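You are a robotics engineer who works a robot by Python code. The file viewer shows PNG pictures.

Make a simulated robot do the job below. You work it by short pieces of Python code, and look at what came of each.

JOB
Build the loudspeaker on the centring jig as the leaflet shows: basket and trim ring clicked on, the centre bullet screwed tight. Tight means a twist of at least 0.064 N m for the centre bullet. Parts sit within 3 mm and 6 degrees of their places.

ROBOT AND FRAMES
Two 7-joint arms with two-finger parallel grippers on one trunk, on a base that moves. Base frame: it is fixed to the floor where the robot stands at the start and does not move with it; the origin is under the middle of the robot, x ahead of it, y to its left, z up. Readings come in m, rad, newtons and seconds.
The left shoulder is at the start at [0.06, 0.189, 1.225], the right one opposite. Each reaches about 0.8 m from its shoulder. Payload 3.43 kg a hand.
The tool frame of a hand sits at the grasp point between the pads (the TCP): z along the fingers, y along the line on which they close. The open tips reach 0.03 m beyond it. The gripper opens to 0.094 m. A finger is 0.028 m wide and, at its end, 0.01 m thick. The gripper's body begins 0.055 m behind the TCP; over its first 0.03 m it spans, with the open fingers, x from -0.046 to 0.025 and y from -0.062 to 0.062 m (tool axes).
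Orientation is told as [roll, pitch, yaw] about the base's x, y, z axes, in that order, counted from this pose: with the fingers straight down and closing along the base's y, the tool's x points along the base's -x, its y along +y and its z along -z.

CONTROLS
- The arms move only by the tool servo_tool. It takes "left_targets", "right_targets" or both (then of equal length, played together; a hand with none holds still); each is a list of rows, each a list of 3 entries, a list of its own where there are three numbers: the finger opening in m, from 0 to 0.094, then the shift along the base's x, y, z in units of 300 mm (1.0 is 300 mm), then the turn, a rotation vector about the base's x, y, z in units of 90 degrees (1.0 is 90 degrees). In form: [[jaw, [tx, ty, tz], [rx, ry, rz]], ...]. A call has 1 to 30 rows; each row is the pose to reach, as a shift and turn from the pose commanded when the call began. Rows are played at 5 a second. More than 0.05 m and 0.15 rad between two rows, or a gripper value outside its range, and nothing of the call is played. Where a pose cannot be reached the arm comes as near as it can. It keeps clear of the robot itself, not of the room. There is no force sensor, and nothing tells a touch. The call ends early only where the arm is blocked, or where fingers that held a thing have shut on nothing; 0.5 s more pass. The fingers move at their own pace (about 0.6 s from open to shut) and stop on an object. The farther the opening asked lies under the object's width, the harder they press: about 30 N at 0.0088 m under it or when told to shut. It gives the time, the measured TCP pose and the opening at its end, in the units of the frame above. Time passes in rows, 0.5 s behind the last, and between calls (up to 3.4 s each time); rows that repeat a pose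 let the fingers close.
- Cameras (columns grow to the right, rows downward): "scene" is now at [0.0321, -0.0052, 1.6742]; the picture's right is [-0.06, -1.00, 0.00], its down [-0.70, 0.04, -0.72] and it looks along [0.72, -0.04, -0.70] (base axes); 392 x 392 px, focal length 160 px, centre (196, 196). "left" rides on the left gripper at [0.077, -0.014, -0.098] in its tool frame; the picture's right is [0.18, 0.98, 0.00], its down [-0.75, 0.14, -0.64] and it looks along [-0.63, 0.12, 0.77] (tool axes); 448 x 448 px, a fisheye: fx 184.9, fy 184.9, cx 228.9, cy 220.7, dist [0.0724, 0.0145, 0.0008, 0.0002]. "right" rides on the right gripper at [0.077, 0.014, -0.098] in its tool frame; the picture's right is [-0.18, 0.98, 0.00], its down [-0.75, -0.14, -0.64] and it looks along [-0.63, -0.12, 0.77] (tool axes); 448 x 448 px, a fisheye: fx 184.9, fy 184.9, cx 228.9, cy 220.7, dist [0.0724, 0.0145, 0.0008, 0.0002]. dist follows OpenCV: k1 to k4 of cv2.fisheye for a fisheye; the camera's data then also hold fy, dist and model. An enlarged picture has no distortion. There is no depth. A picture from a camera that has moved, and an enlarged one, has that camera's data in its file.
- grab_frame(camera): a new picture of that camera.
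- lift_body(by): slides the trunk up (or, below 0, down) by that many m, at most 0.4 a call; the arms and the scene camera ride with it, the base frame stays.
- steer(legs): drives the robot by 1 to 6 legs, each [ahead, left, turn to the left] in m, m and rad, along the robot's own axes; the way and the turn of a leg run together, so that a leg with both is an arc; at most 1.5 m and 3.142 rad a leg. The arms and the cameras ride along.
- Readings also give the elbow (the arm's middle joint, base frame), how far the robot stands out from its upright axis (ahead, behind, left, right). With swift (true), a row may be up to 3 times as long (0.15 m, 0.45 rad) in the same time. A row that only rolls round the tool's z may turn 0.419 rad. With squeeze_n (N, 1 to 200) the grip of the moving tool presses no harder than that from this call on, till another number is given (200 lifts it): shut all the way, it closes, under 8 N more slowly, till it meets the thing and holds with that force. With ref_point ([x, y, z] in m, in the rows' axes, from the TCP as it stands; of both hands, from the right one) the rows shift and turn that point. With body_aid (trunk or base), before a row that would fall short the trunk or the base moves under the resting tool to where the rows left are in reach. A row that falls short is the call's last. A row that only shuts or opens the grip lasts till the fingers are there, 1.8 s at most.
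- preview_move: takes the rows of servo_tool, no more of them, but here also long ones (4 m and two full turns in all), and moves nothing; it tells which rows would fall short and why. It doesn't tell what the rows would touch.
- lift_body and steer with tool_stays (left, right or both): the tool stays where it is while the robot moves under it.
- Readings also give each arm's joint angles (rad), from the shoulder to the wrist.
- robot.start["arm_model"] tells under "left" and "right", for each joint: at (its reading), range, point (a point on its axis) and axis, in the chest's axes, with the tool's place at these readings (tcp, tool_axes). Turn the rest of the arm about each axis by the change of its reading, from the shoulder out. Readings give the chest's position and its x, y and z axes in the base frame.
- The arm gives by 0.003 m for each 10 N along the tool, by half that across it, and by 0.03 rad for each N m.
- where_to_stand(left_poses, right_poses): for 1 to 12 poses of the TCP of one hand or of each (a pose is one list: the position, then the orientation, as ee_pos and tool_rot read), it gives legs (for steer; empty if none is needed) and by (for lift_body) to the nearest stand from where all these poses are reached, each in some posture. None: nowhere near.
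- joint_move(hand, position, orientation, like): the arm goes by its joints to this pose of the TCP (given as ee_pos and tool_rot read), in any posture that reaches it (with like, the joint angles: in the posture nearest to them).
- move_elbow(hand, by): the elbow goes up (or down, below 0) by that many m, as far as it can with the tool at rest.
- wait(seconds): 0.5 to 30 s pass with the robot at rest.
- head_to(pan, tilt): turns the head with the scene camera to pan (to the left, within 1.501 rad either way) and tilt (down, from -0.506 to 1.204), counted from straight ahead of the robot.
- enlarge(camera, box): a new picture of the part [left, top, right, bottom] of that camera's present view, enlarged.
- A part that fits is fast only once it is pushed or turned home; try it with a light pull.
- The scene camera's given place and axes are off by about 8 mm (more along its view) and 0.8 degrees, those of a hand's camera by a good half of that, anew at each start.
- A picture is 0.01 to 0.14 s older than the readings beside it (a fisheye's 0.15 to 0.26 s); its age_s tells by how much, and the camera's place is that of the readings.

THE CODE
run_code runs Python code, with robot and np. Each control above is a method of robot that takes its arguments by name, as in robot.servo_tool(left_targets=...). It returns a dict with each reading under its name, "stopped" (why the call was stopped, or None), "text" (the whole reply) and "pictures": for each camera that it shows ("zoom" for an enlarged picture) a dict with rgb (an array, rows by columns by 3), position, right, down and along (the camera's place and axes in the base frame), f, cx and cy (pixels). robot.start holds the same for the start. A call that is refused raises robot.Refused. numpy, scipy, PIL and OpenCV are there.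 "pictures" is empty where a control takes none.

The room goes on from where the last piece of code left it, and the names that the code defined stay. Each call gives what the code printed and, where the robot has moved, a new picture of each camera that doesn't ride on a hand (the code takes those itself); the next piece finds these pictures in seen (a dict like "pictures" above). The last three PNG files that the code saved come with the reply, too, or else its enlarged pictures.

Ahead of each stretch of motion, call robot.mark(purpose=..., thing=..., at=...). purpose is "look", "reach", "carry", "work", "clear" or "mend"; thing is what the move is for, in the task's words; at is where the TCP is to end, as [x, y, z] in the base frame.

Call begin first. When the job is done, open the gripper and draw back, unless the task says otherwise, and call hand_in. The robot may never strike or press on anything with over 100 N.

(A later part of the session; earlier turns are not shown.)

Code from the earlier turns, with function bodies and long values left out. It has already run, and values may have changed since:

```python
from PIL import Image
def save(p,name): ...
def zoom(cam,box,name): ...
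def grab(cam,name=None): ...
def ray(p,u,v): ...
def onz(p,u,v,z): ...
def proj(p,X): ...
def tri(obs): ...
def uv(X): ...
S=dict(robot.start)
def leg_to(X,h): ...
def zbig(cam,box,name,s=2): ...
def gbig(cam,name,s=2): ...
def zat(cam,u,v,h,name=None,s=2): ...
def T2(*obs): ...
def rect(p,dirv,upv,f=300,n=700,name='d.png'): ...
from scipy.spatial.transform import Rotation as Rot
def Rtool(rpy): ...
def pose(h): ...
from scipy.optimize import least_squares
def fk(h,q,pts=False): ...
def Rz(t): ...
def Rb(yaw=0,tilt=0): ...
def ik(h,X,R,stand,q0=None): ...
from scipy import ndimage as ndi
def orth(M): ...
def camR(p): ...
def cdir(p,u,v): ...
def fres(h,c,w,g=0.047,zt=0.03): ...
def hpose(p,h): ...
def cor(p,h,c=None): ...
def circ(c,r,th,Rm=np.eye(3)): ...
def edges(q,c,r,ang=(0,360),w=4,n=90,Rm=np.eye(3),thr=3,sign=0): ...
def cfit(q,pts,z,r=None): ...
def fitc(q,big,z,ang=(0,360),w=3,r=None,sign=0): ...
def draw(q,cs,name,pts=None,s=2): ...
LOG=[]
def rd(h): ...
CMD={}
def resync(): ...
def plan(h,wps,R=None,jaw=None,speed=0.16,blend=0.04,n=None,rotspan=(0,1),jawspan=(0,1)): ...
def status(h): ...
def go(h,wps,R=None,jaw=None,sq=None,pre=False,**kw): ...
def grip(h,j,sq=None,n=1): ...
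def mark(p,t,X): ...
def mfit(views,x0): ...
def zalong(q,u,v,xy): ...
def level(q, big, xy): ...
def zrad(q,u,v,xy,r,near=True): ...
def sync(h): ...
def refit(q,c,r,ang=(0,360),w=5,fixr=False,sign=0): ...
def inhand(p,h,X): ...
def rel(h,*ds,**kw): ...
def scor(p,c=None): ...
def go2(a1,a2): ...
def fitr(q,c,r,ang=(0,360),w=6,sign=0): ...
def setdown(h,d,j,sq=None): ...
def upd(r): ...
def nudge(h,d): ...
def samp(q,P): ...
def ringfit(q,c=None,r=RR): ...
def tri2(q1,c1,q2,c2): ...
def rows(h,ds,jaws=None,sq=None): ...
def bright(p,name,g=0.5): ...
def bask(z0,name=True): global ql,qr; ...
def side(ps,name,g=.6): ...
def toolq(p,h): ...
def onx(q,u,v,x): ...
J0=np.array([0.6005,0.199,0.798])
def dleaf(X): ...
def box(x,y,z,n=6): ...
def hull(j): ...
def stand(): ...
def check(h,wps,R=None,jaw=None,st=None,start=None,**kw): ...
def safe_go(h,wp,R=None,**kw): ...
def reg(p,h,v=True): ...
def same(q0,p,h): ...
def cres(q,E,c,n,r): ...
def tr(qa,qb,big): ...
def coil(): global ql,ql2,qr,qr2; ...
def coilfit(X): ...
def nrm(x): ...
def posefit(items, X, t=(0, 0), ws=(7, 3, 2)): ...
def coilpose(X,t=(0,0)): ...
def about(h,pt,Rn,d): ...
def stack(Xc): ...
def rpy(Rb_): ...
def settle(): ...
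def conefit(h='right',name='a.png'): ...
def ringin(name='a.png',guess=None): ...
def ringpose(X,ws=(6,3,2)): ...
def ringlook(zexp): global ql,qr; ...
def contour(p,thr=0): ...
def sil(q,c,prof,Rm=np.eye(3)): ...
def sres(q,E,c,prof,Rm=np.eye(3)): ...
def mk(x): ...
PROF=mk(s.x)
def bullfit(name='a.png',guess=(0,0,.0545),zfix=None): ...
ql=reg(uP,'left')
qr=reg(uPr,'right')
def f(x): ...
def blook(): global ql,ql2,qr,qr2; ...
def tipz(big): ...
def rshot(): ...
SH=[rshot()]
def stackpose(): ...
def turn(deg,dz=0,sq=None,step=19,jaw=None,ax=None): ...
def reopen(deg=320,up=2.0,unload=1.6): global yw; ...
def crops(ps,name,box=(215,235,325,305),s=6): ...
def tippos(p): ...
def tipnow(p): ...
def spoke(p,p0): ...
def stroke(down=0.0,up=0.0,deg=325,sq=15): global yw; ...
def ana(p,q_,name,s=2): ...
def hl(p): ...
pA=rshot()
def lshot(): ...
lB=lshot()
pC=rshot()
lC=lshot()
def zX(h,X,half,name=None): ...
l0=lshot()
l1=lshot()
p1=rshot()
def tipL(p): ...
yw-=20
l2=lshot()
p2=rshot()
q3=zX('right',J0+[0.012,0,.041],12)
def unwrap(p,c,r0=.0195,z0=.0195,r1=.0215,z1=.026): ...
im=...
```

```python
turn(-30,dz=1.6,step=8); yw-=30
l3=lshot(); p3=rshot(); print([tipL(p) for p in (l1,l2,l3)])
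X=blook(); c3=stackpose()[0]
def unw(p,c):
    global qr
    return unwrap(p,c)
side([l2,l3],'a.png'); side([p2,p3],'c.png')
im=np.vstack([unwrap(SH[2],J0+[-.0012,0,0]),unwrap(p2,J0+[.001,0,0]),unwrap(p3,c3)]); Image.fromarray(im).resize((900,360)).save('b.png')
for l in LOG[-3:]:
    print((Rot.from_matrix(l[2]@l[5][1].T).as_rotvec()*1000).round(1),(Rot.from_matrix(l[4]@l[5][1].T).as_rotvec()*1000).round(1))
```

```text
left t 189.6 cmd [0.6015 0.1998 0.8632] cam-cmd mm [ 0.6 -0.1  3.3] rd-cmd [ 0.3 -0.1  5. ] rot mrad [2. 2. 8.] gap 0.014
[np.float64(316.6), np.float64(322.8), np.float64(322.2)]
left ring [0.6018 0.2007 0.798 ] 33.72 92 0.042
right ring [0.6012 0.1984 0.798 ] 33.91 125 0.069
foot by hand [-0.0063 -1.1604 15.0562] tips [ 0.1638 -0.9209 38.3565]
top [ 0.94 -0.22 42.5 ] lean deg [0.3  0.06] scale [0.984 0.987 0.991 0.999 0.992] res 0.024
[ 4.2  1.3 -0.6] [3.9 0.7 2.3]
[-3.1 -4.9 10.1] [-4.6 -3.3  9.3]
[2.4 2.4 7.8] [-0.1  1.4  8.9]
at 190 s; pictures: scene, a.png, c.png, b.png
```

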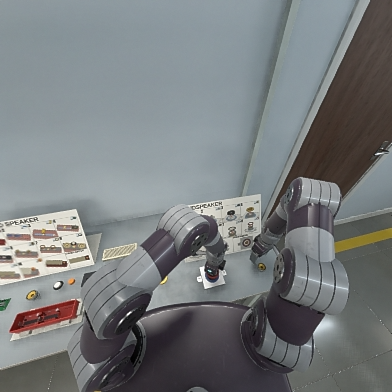

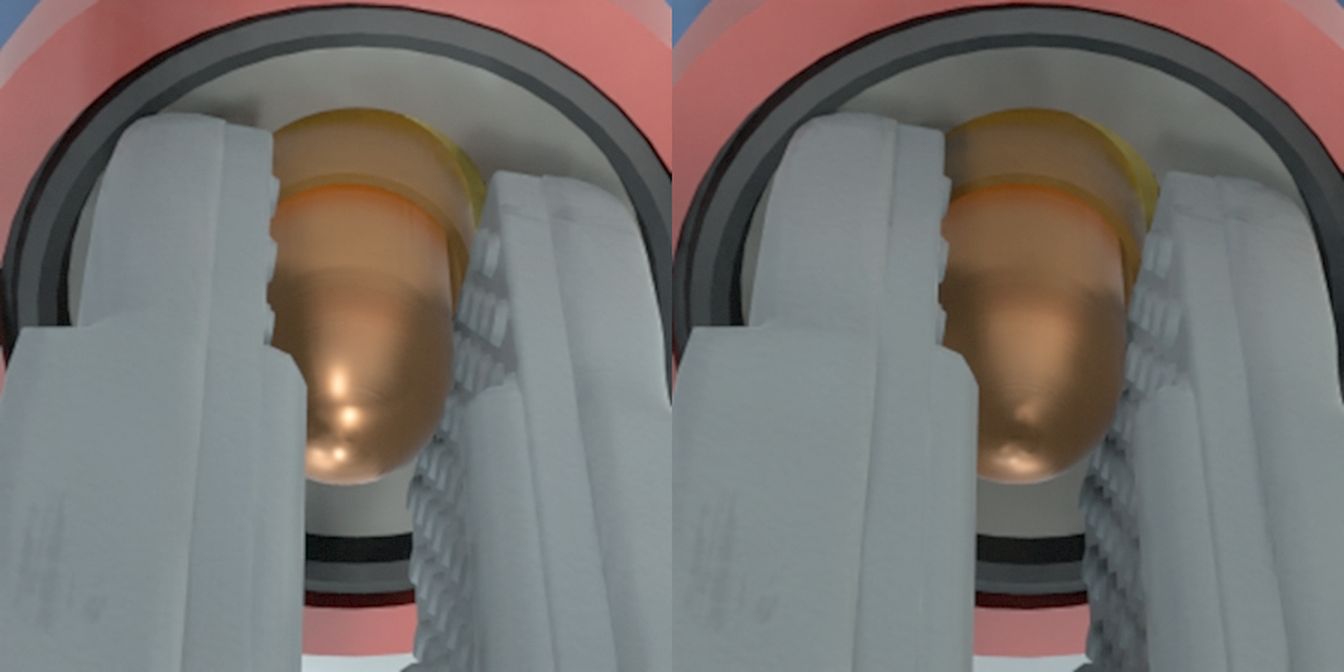

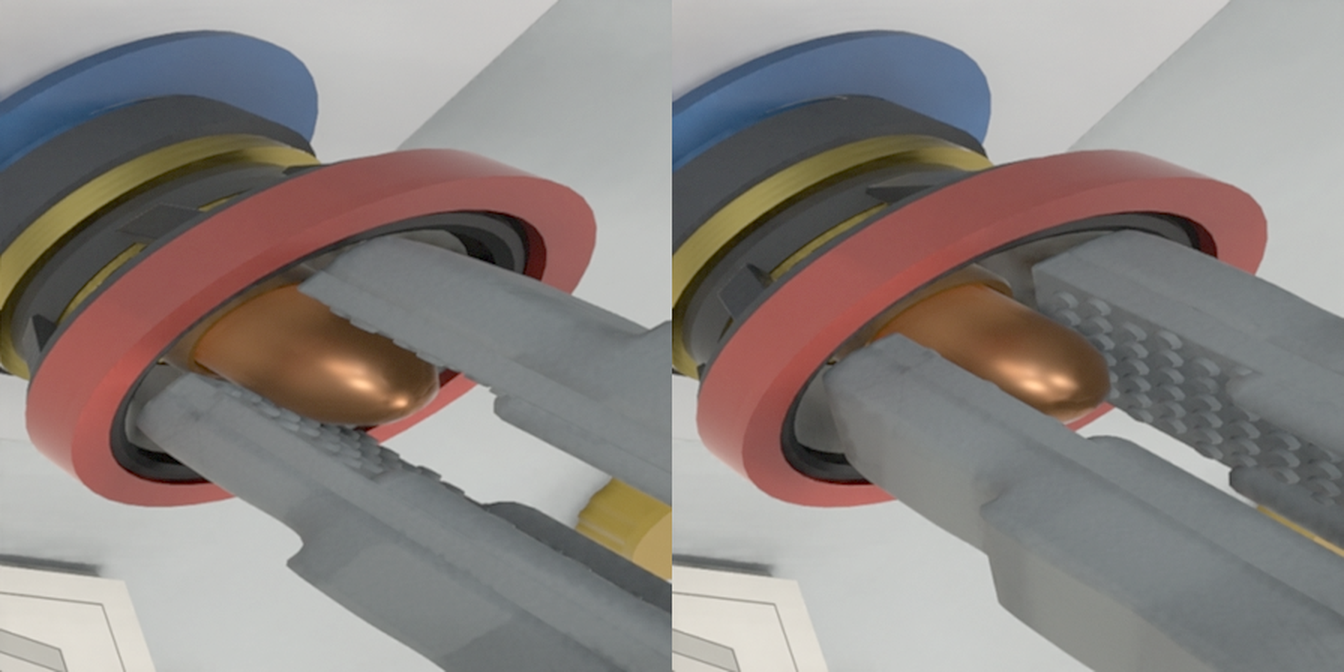

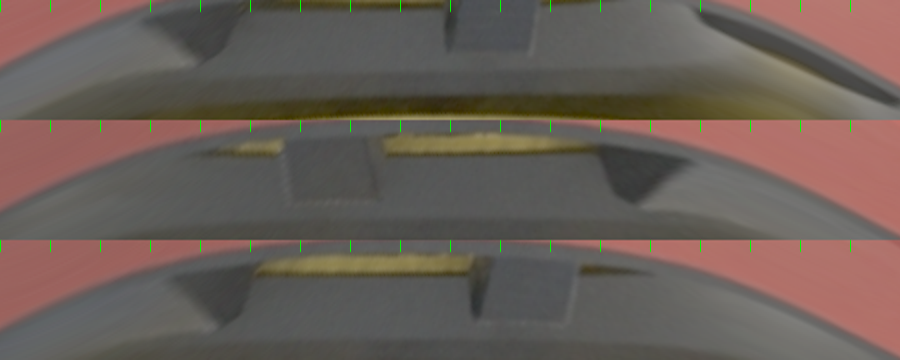

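```python
X=blook()
qL=same(ql,lshot(),'left'); qR=same(qr,rshot(),'right')
for q_,n in ((qL,'a.png'),(qR,'b.png')):
    q2=dict(q_); q2['rgb']=255*(q_['rgb']/255.)**.55; draw(q2,[(np.r_[c3[:2],J0[2]+.0395],.021),(np.r_[c3[:2],J0[2]+.030],.0095)],n)
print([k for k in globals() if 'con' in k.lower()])
status('left')
```

```text
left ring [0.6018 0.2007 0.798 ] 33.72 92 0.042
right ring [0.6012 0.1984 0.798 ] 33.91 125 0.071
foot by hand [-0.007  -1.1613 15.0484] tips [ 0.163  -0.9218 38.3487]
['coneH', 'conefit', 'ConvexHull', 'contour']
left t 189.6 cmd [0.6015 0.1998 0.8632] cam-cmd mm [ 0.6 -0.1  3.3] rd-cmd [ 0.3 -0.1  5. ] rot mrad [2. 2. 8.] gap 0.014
at 190 s; pictures: a.png, b.png
```

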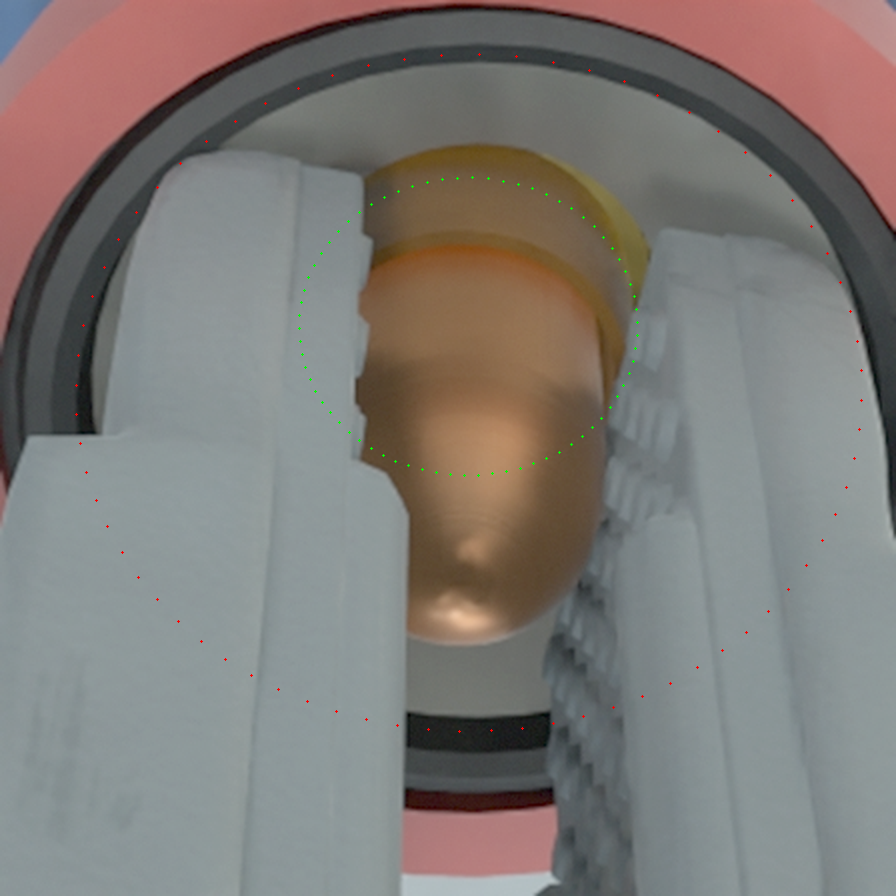

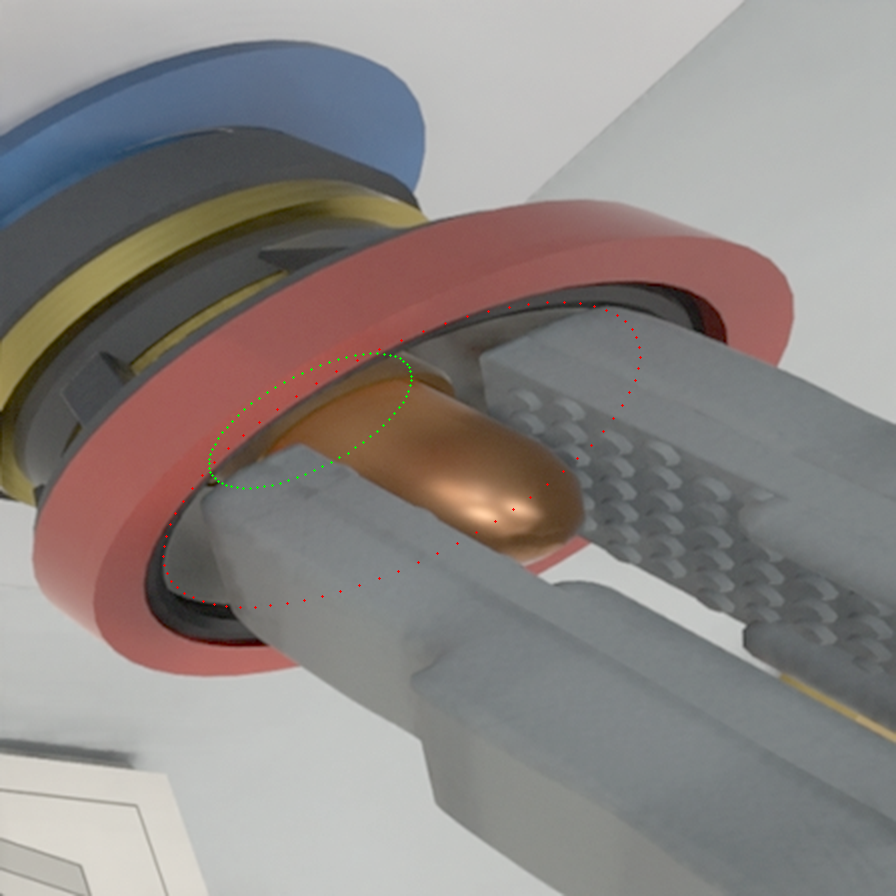

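```python
ya=np.radians(yw); tx=np.array([-np.cos(ya),-np.sin(ya),0]); ty=np.array([-np.sin(ya),np.cos(ya),0])
obs=[(qL,1,-1,(361,175)),(qL,1,1,(657,231)),(qR,1,-1,(487,405)),(qR,-1,-1,(482,354)),(qR,-1,1,(303,444))]
def f(x): return np.concatenate([proj(q,J0+(x[:3]+sx*x[3]*tx+sy*x[4]*ty)/1000)-np.array(uv)/2 for q,sx,sy,uv in obs])
s=least_squares(f,[0,0,40,9,8]); print('tip centre, halfwidth, halfgap',s.x.round(2),s.fun.round(1))
def onplane(q,uv,z):
    uv=np.atleast_2d(uv)/2.; d=np.array(q['along'])+np.outer((uv[:,0]-q['cx'])/q['f'],q['right'])+np.outer((uv[:,1]-q['cy'])/q['f'],q['down'])
    return (q['position']+d*((J0[2]+z/1000-q['position'][2])/d[:,2])[:,None]-J0)*1000
rimL=[(480,62),(300,102),(650,100),(780,205),(838,280),(94,350),(93,425),(480,718),(545,713)]; rimR=[(166,565),(180,592),(210,602),(170,530),(500,314),(560,306)]
def g(x): return np.concatenate([np.linalg.norm(onplane(q,P,x[2])[:,:2]-x[:2],axis=1)-x[3] for q,P in ((qL,rimL),(qR,rimR))])
s2=least_squares(g,[0,0,39,21]); print('cone rim',s2.x.round(2),s2.fun.round(2))
neck=[(366,178),(420,152),(480,143),(550,152),(610,190),(648,240)]
def g2(x): return np.linalg.norm(onplane(qL,neck,x[0])[:,:2]-s2.x[:2],axis=1)-x[1]
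s3=least_squares(g2,[28,9.5]); print('neck',s3.x.round(2),s3.fun.round(2))
P=onplane(qL,[(297,158),(250,151),(215,152),(185,160),(165,180),(727,235),(770,240),(810,255)],s.x[2]); print('finger outline radii',np.linalg.norm(P[:,:2]-s2.x[:2],axis=1).round(1))
```

```text
tip centre, halfwidth, halfgap [ 0.85  1.58 36.7   9.9   8.3 ] [-15.3   2.   -6.6   2.4  -5.7  30.2  -5.4   1.8 -10.6  -0.2]
cone rim [ 1.22 -0.31 39.29 20.45] [-0.   -0.16 -0.08 -0.41  0.16  0.07  0.06 -0.21 -0.15  0.03  0.41  0.15
 -0.07 -0.12  0.33]
neck [28.77 10.87] [-0.27 -0.11  0.01  0.26  0.11 -0.  ]
finger outline radii [16.7 18.4 19.6 20.3 20.4 16.3 18.  19.5]
at 190 s; pictures: none, as the robot has not moved
```

```python
obs=[o for o in obs if o[3]!=(487,405)]
for xc in (-0.5,0,0.5,1):
    def f2(x): return np.r_[f(x),30*((x[:3]@tx)-xc)]
    s=least_squares(f2,[0,0,40,9,8]); print(xc,'tip centre, halfwidth, halfgap',s.x.round(2),s.fun.round(1))
s=least_squares(f,[0,0,40,9,8]); print('free',s.x.round(2),s.fun.round(1))
P=onplane(qL,[(297,158),(250,151),(215,152),(185,160),(165,180),(727,235),(770,240),(810,255)],s.x[2]); r_=np.linalg.norm(P[:,:2]-s2.x[:2],axis=1); print('finger outline radii',r_.round(1),'cone z',np.interp(r_,[10.5,20.45],[28.3,39.3]).round(1))
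```

```text
-0.5 tip centre, halfwidth, halfgap [ 0.14 -0.66 40.07 14.01  7.67] [ 1.6  3.2  2.   2.   1.3 -4.9  0.  -8.6  2.5]
0 tip centre, halfwidth, halfgap [ 0.39 -0.26 39.91 13.54  7.69] [ 1.   2.3  1.5  1.2  1.  -2.6 -0.1 -6.5  1.7]
0.5 tip centre, halfwidth, halfgap [ 0.65  0.14 39.74 13.06  7.7 ] [ 0.3  1.4  1.   0.4  0.7 -0.4 -0.2 -4.4  0.9]
1 tip centre, halfwidth, halfgap [ 0.91  0.54 39.58 12.58  7.72] [-0.4  0.6  0.5 -0.4  0.4  1.8 -0.4 -2.3  0.1]
free [ 0.93  0.57 39.56 12.54  7.72] [-0.4  0.5  0.4 -0.5  0.4  2.  -0.4 -2.1]
finger outline radii [17.8 19.4 20.5 21.2 21.2 17.  18.6 19.9] cone z [36.4 38.2 39.3 39.3 39.3 35.5 37.3 38.7]
at 190 s; pictures: none, as the robot has not moved
```

```python
mark('mend','centre bullet',CMD['left'][0]+[0,0,.008])
rows('left',[[0,0,4.0]])
rows('left',[[0,0,2.0],[0,0,4.0]],jaws=[0.0172,0.0172],sq=2)
l4=lshot(); p4=rshot(); print(tipL(l4)); side([l3,l4],'a.png'); side([p3,p4],'b.png')
```

```text
left t 190.1 cmd [0.6015 0.1998 0.8672] cam-cmd mm [ 0.4 -0.2 -0.7] rd-cmd [ 0.  -0.   1.1] rot mrad [2. 1. 4.] gap 0.014
left t 190.9 cmd [0.6015 0.1998 0.8712] cam-cmd mm [-1.  -0.6 -0.1] rd-cmd [0.1 0.  1.3] rot mrad [4. 0. 4.] gap 0.0172
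297.2
at 191 s; pictures: scene, a.png, b.png
```

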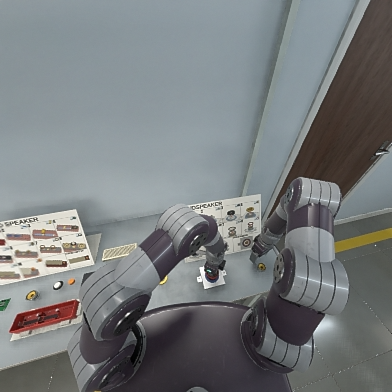

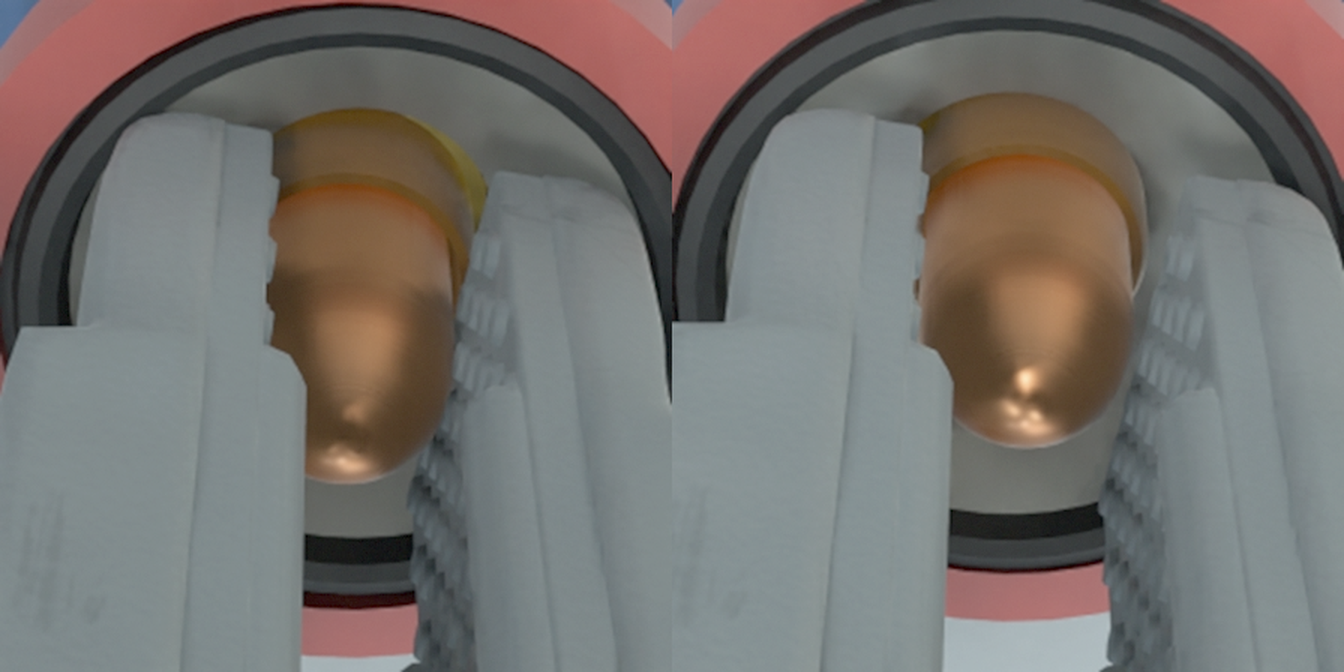

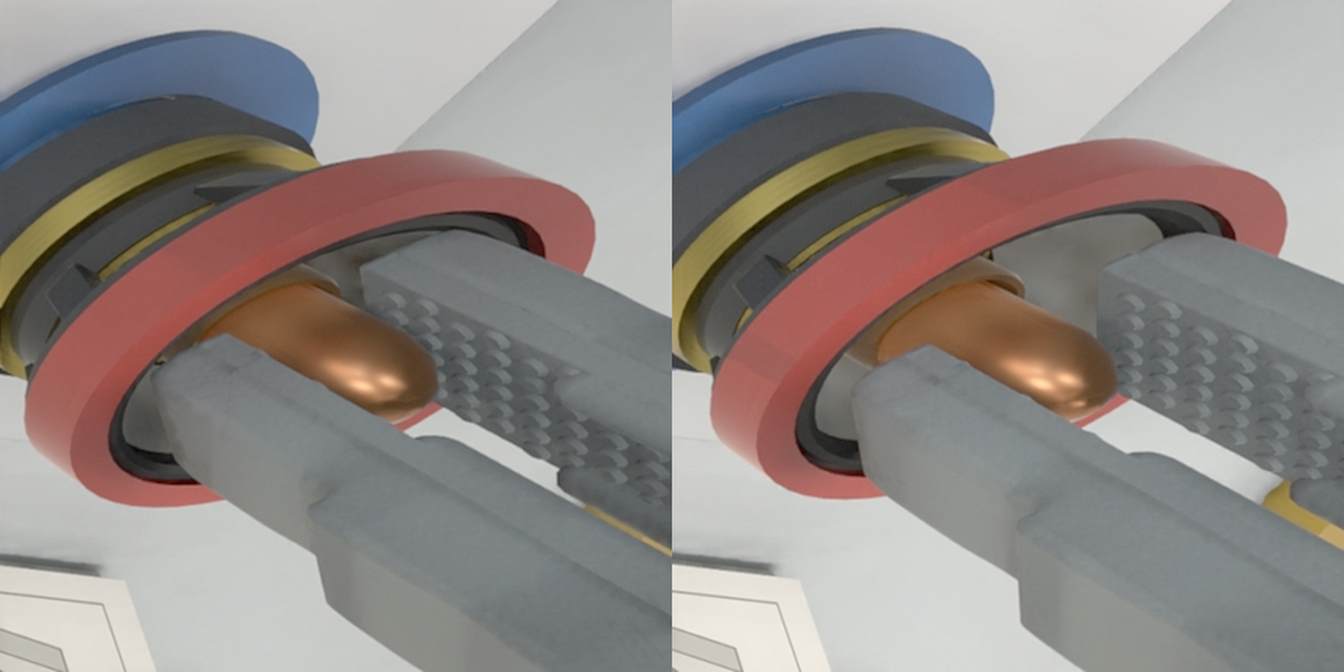

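```python
X=blook(); c4=stackpose()[0]
im=np.vstack([unwrap(SH[2],J0+[-.0012,0,0]),unwrap(p3,c3),unwrap(p4,c4)]); Image.fromarray(im).resize((900,360)).save('c.png')
```

```text
left ring [0.6009 0.1994 0.798 ] 33.84 91 0.046
right ring [0.6009 0.1987 0.798 ] 33.92 125 0.063
foot by hand [-0.6469 -0.5372 19.2597] tips [-0.5201 -0.3325 42.5606]
top [-0.38  0.8  42.19] lean deg [ 0.25 -0.11] scale [0.983 0.986 0.991 0.994 0.989] res 0.023
at 191 s; pictures: a.png, b.png, c.png
```

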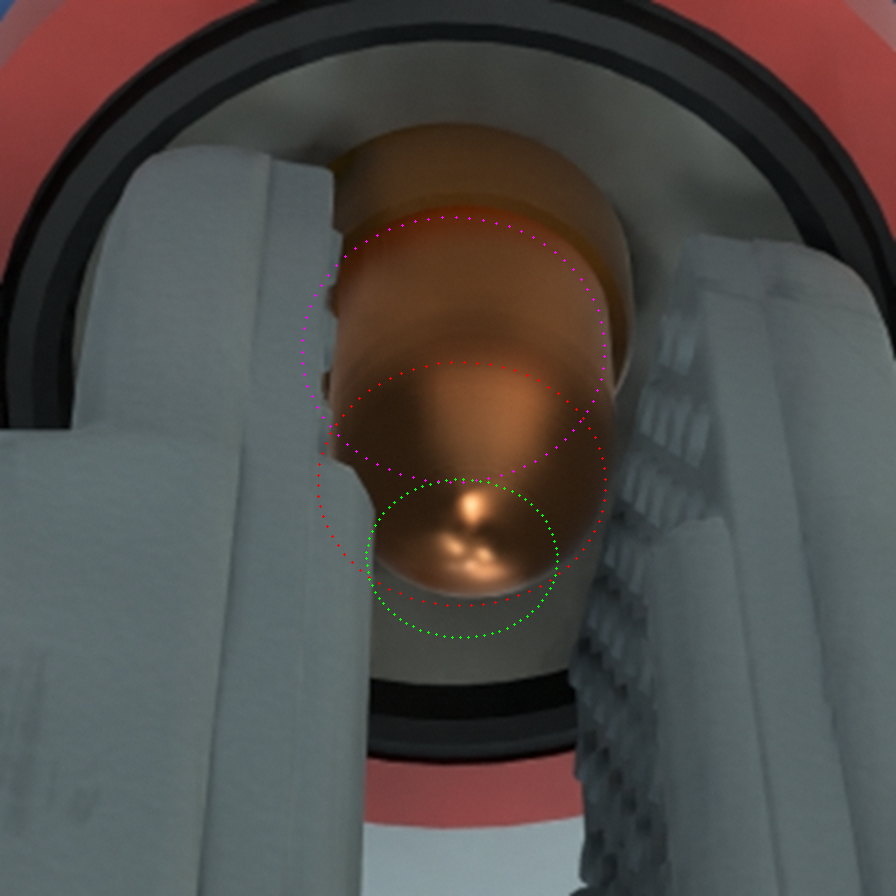

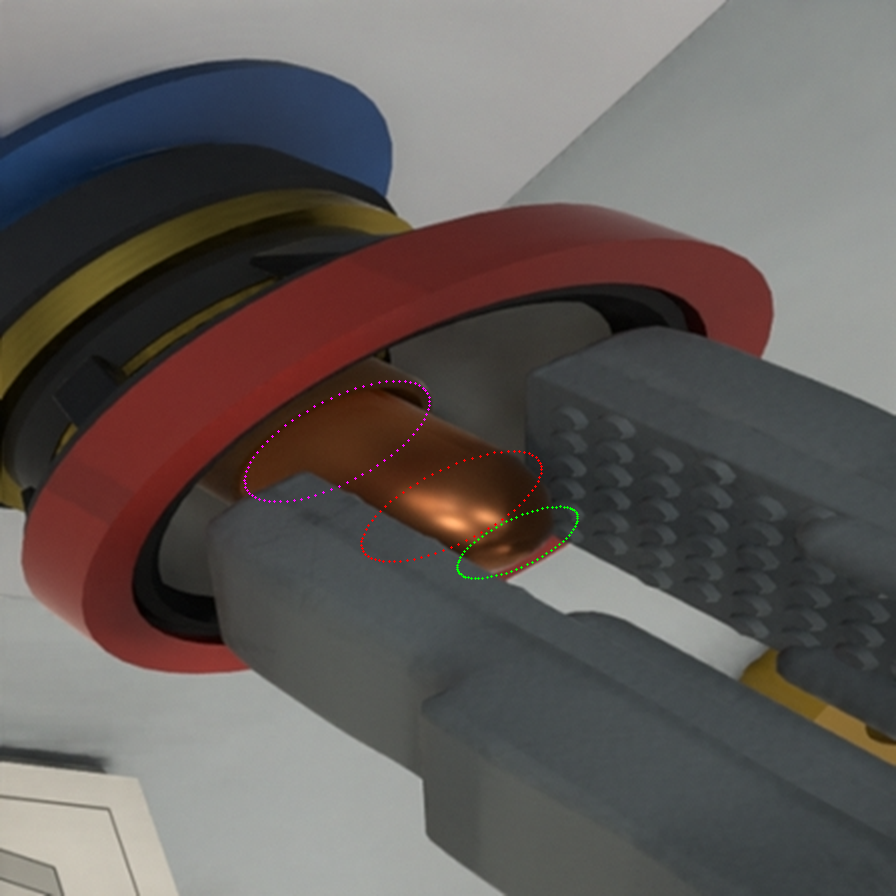

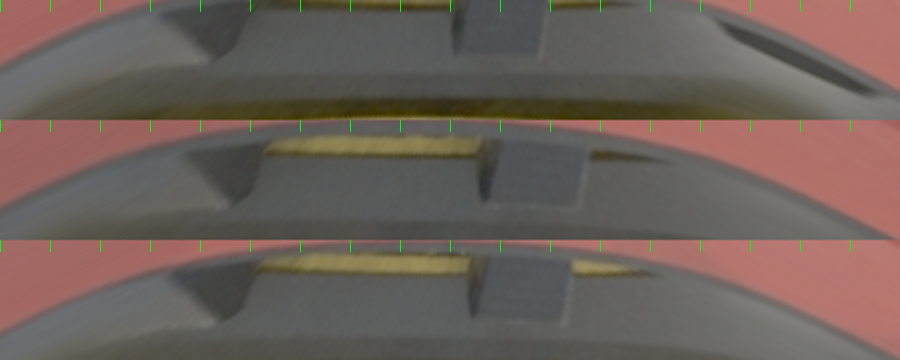

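```python
mark('work','centre bullet',CMD['left'][0]-[0,0,.0015])
rows('left',[[0,0,-1.3],[0,0,-1.3],[0,0,-4],[0,0,-6.6]],jaws=[.0172,0,0,0],sq=60)
l5=lshot(); p5=rshot(); X=blook(); c5=stackpose()[0]; u5=unwrap(p5,c5)
turn(-18,dz=0,step=8); yw-=18
l6=lshot(); p6=rshot(); X=blook(); c6=stackpose()[0]; u6=unwrap(p6,c6)
print([tipL(p) for p in (l3,l4,l5,l6)])
side([l5,l6],'a.png'); side([p5,p6],'b.png'); Image.fromarray(np.vstack([u5,u6])).resize((900,240)).save('c.png')
for l in LOG[-4:]:
    print((Rot.from_matrix(l[2]@l[5][1].T).as_rotvec()*1000).round(1),(Rot.from_matrix(l[4]@l[5][1].T).as_rotvec()*1000).round(1))
```

```text
left t 192.1 cmd [0.6015 0.1998 0.8646] cam-cmd mm [-0.2  0.2  4.3] rd-cmd [0.5 0.3 4.5] rot mrad [4. 1. 4.] gap 0.0139
left ring [0.6018 0.2004 0.798 ] 33.7 92 0.044
right ring [0.6008 0.1985 0.798 ] 33.88 125 0.066
foot by hand [-0.6045 -0.5644 17.5779] tips [-0.4768 -0.3571 40.8788]
top [-0.64  0.87 42.13] lean deg [ 0.23 -0.07] scale [0.982 0.984 0.991 0.995 0.99 ] res 0.022
left t 193.2 cmd [0.6016 0.1997 0.8646] cam-cmd mm [ 0.7 -0.1  4.5] rd-cmd [ 1.4 -1.1  5.4] rot mrad [ 3. -1.  7.] gap 0.0141
left ring [0.6019 0.2003 0.798 ] 33.95 91 0.044
right ring [0.6011 0.1984 0.798 ] 33.91 123 0.064
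foot by hand [-0.0605 -1.0496 16.8221] tips [ 0.1271 -0.8742 40.1228]
top [ 0.21  0.27 42.15] lean deg [ 0.34 -0.19] scale [0.987 0.99  0.991 0.993 0.988] res 0.028
[np.float64(322.2), np.float64(297.2), np.float64(306.9), np.float64(311.6)]
[2.2 1.1 4.4] [-1.7  2.7  3.9]
[3.9 0.5 3.9] [-1.7  2.7  3.9]
[3.7 0.5 3.9] [-0.1  1.4  5.9]
[ 3.  -0.5  6.6] [ 2.8 -0.6  9.9]
at 193 s; pictures: scene, a.png, b.png, c.png
```

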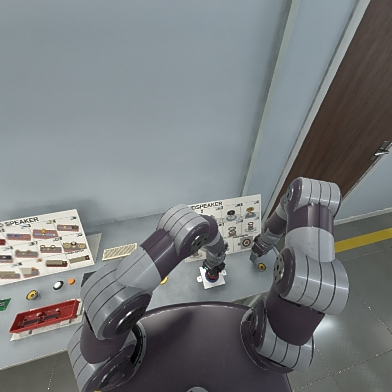

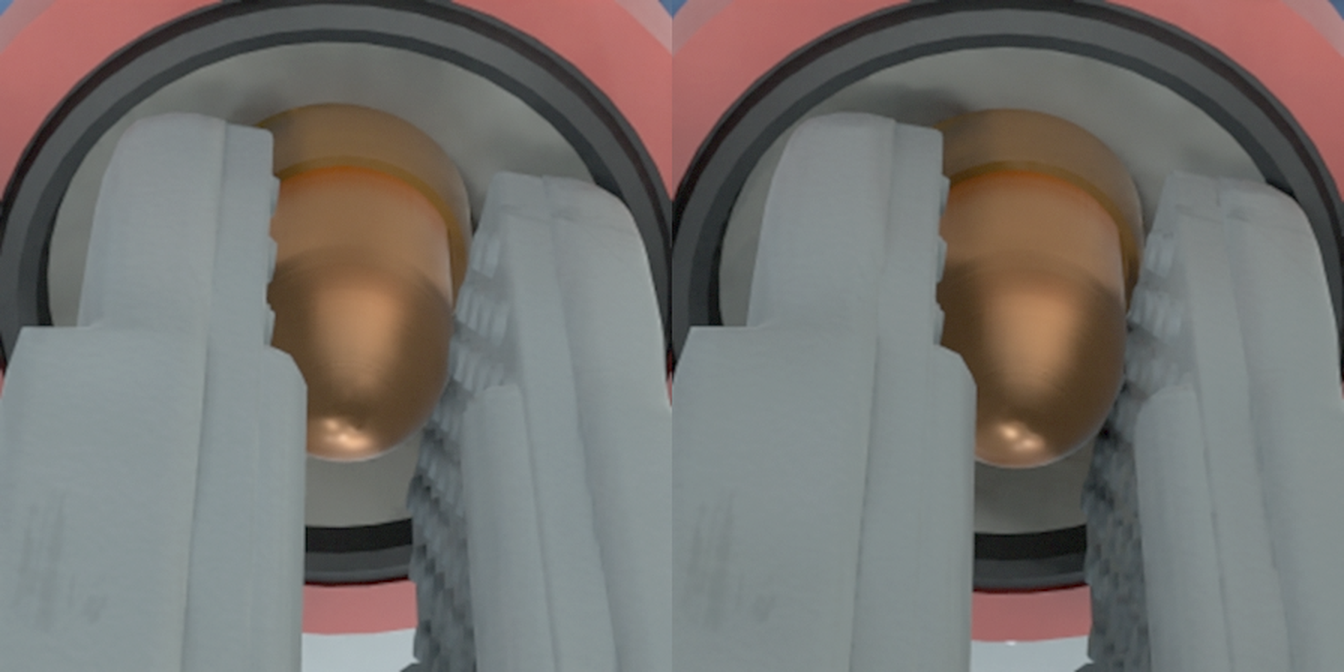

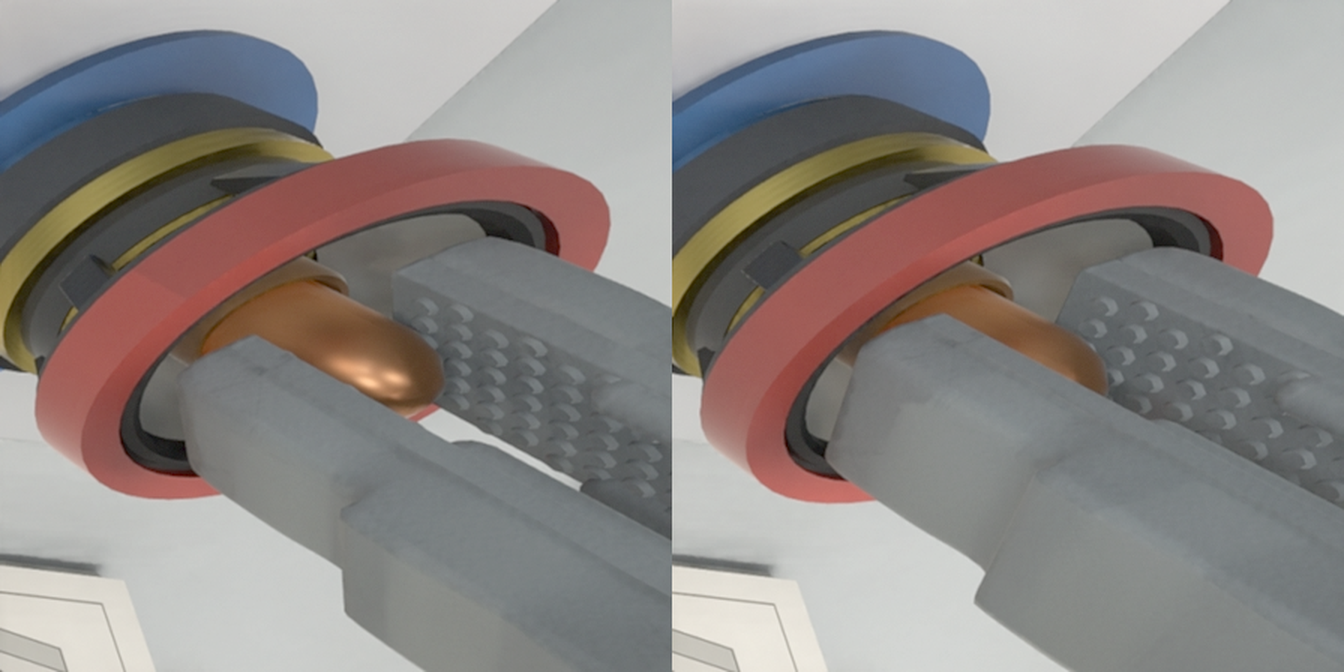

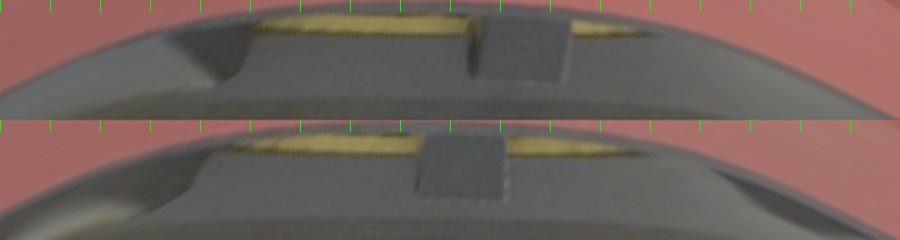

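```python
turn(-55,dz=0.5,step=14); yw-=55
l7=lshot(); p7=rshot(); X=blook(); c7=stackpose()[0]; u7=unwrap(p7,c7)
print([tipL(p) for p in (l3,l5,l6,l7)])
side([l6,l7],'a.png'); side([p6,p7],'b.png'); Image.fromarray(np.vstack([unwrap(SH[2],J0+[-.0012,0,0]),u6,u7])).resize((900,360)).save('c.png')
for l in LOG[-3:]:
    print((Rot.from_matrix(l[2]@l[5][1].T).as_rotvec()*1000).round(1),(Rot.from_matrix(l[4]@l[5][1].T).as_rotvec()*1000).round(1))
```

```text
left t 194.6 cmd [0.6017 0.1995 0.8651] cam-cmd mm [-1.4 -0.6  3.4] rd-cmd [ 1.1 -1.1  4.6] rot mrad [ 3. -5.  4.] gap 0.0141
left ring [0.6004 0.1994 0.798 ] 33.91 90 0.042
right ring [0.6011 0.1983 0.798 ] 33.89 126 0.068
foot by hand [-0.4612 -0.2821 16.4038] tips [-0.264  -0.3878 39.7048]
top [ 0.64  0.23 42.31] lean deg [ 0.39 -0.17] scale [0.991 0.993 0.991 0.99  0.982] res 0.035
[np.float64(322.2), np.float64(306.9), np.float64(311.6), np.float64(312.7)]
[3.7 0.5 3.9] [-0.1  1.4  5.9]
[ 3.  -0.5  6.6] [ 2.8 -0.6  9.9]
[ 3.5 -5.1  3.9] [ 2.1 -5.2  6.8]
at 195 s; pictures: scene, a.png, b.png, c.png
```

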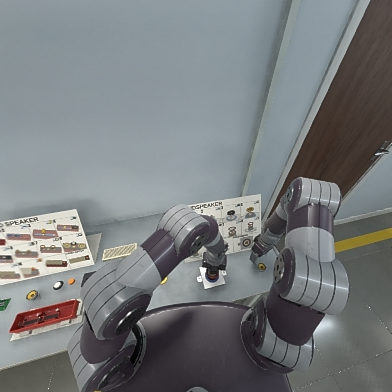

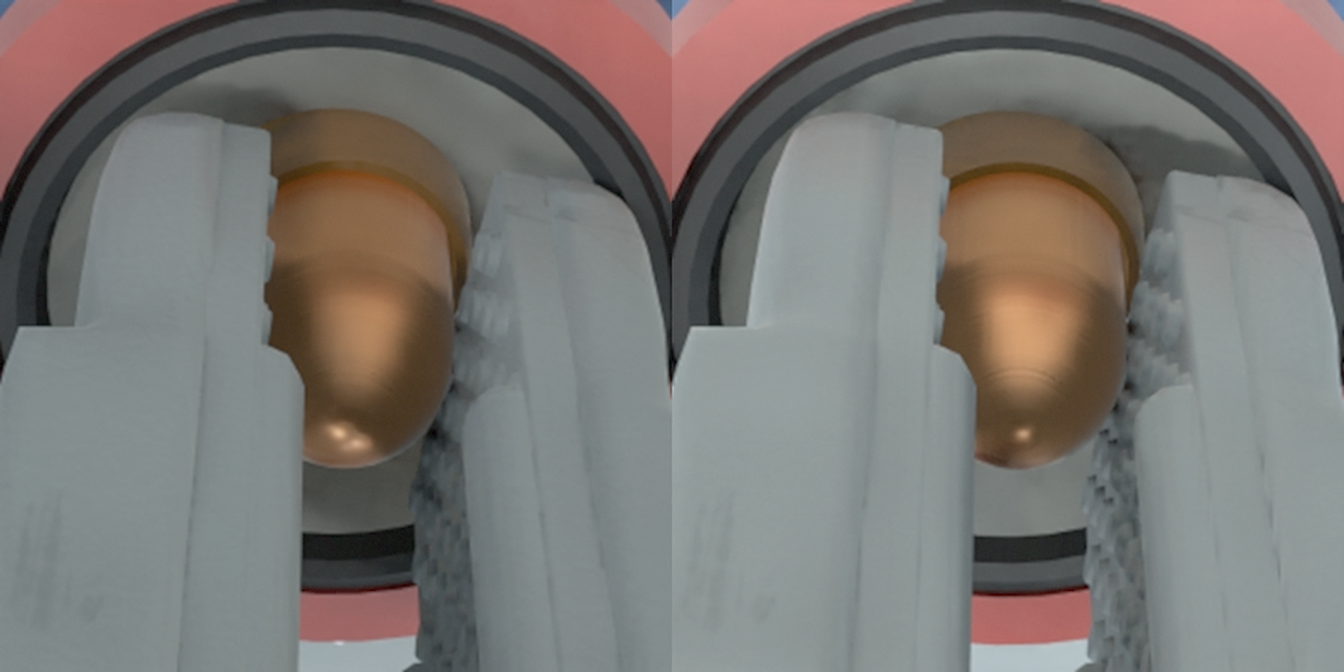

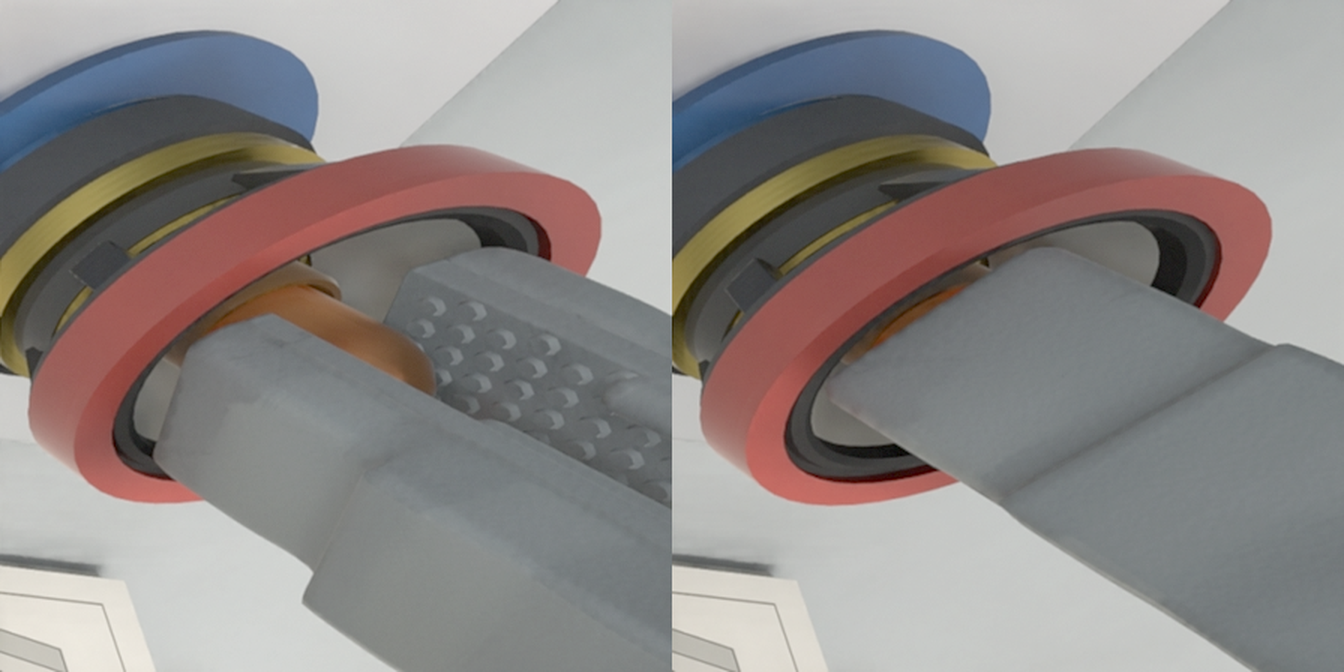

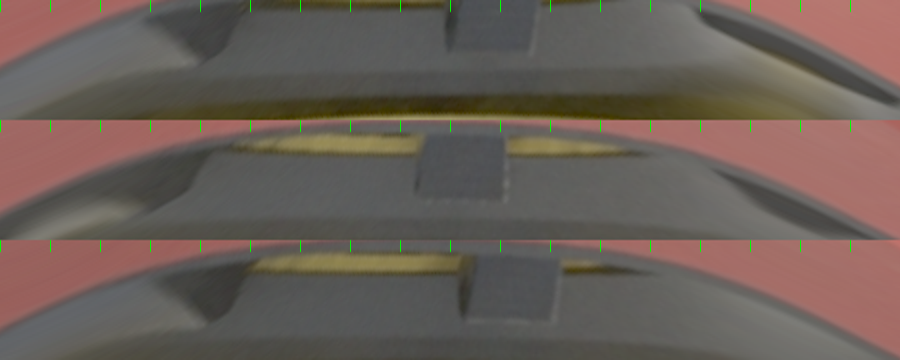

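```python
END=np.array([0.59,0.32,0.96])
mark('clear','centre bullet',END)
rows('left',[[0,0,3.8],[0,0,6.0],[0,0,14]],jaws=[0,0.0174,0.0174])
P=CMD['left'][0]
safe_go('left',[P+[0,0,.035],END],jaw=0.06)
settle()
L=zX('left',J0+[0,0,.025],32); Rr=zX('right',J0+[0,0,.03],36)
side([L],'a.png'); side([Rr],'b.png')
```

```text
left t 195.5 cmd [0.6017 0.1995 0.8791] cam-cmd mm [-3.4  0.2 -0.9] rd-cmd [-2.1  0.4  0.5] rot mrad [ 0. -3. -1.] gap 0.0174
rows 5 hand-leaf 0.065 arm-leaf 0.138 hand umax 0.714 arm umax 0.652 ikerr 0.0000
every row is in reach
left t 197.0 cmd [0.59 0.32 0.96] cam-cmd mm [-0.5  0.4  0.8] rd-cmd [-0.3  2.2  1. ] rot mrad [-2. -3. -1.] gap 0.0599
at 197 s; pictures: scene, a.png, b.png
```

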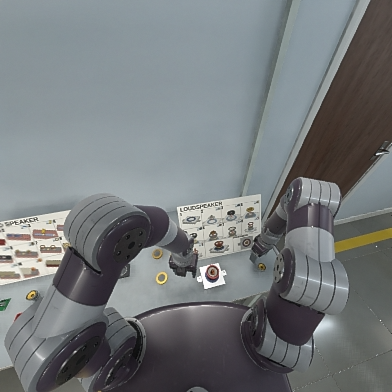

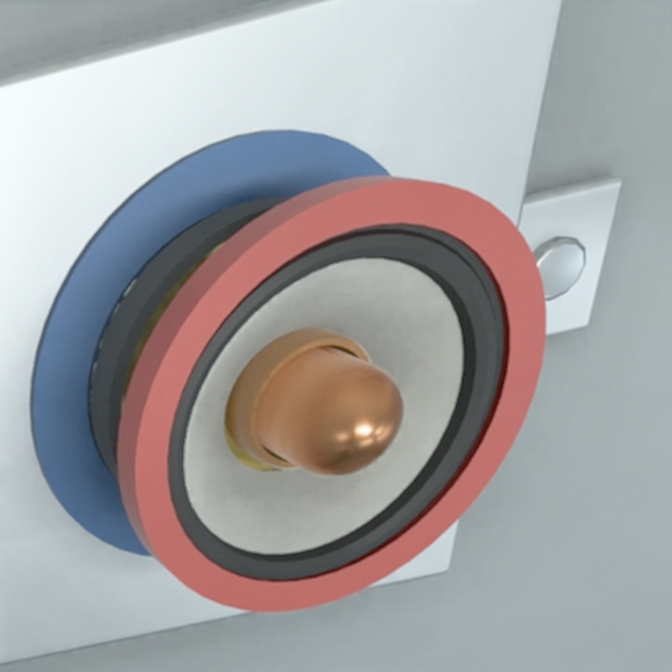

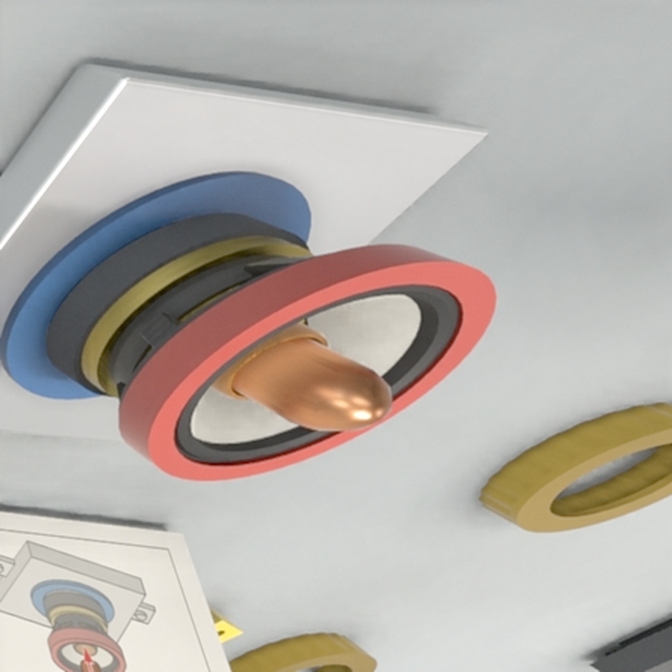

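```python
L=zX('left',J0+[0,0,.02],36); Rr=zX('right',J0+[0,0,.025],40); ql=reg(L,'left'); qr=reg(Rr,'right')
aL=np.degrees(np.arctan2(*(ql['position']-J0)[1::-1])); print(aL)
cF=posefit([(ql,0,.0303,[(aL+100,aL+260)],0),(ql,0,.0252,[(aL-80,aL+80)],1),(qr,0,.0303,[(-15,50),(100,160)],0),(qr,.0087,.0303,[(195,320)],0),(qr,0,.0252,[(195,320)],1)],J0+[0,0,.0424],ws=(9,5,3,2))[0]
Xb=J0+[0,0,.0168]
cs=[(Xb+[0,0,h],r) for r,h in PROF[1:]]+[(cF,.0303)]
ims=[]
for q in (ql,qr):
    q_=dict(q); q_['rgb']=255*(q['rgb']/255.)**.6; draw(q_,cs,'a.png'); ims.append(np.array(Image.open('a.png')))
Image.fromarray(np.hstack(ims)).save('a.png')
Image.fromarray(np.vstack([unwrap(SH[2],J0+[-.0012,0,0]),unwrap(rshot(),cF)])).resize((900,240)).save('b.png')
zbig('scene',[165,188,275,298],'c.png')
```

```text
left ring [0.5997 0.2006 0.798 ] 33.79 100 0.024
right ring [0.6011 0.1983 0.798 ] 33.88 125 0.065
56.39508257669171
top [-0.23 -0.81 42.27] lean deg [0.31 0.03] scale [0.988 0.987 0.99  0.997 0.99 ] res 0.026
at 197 s; pictures: a.png, b.png, c.png
```

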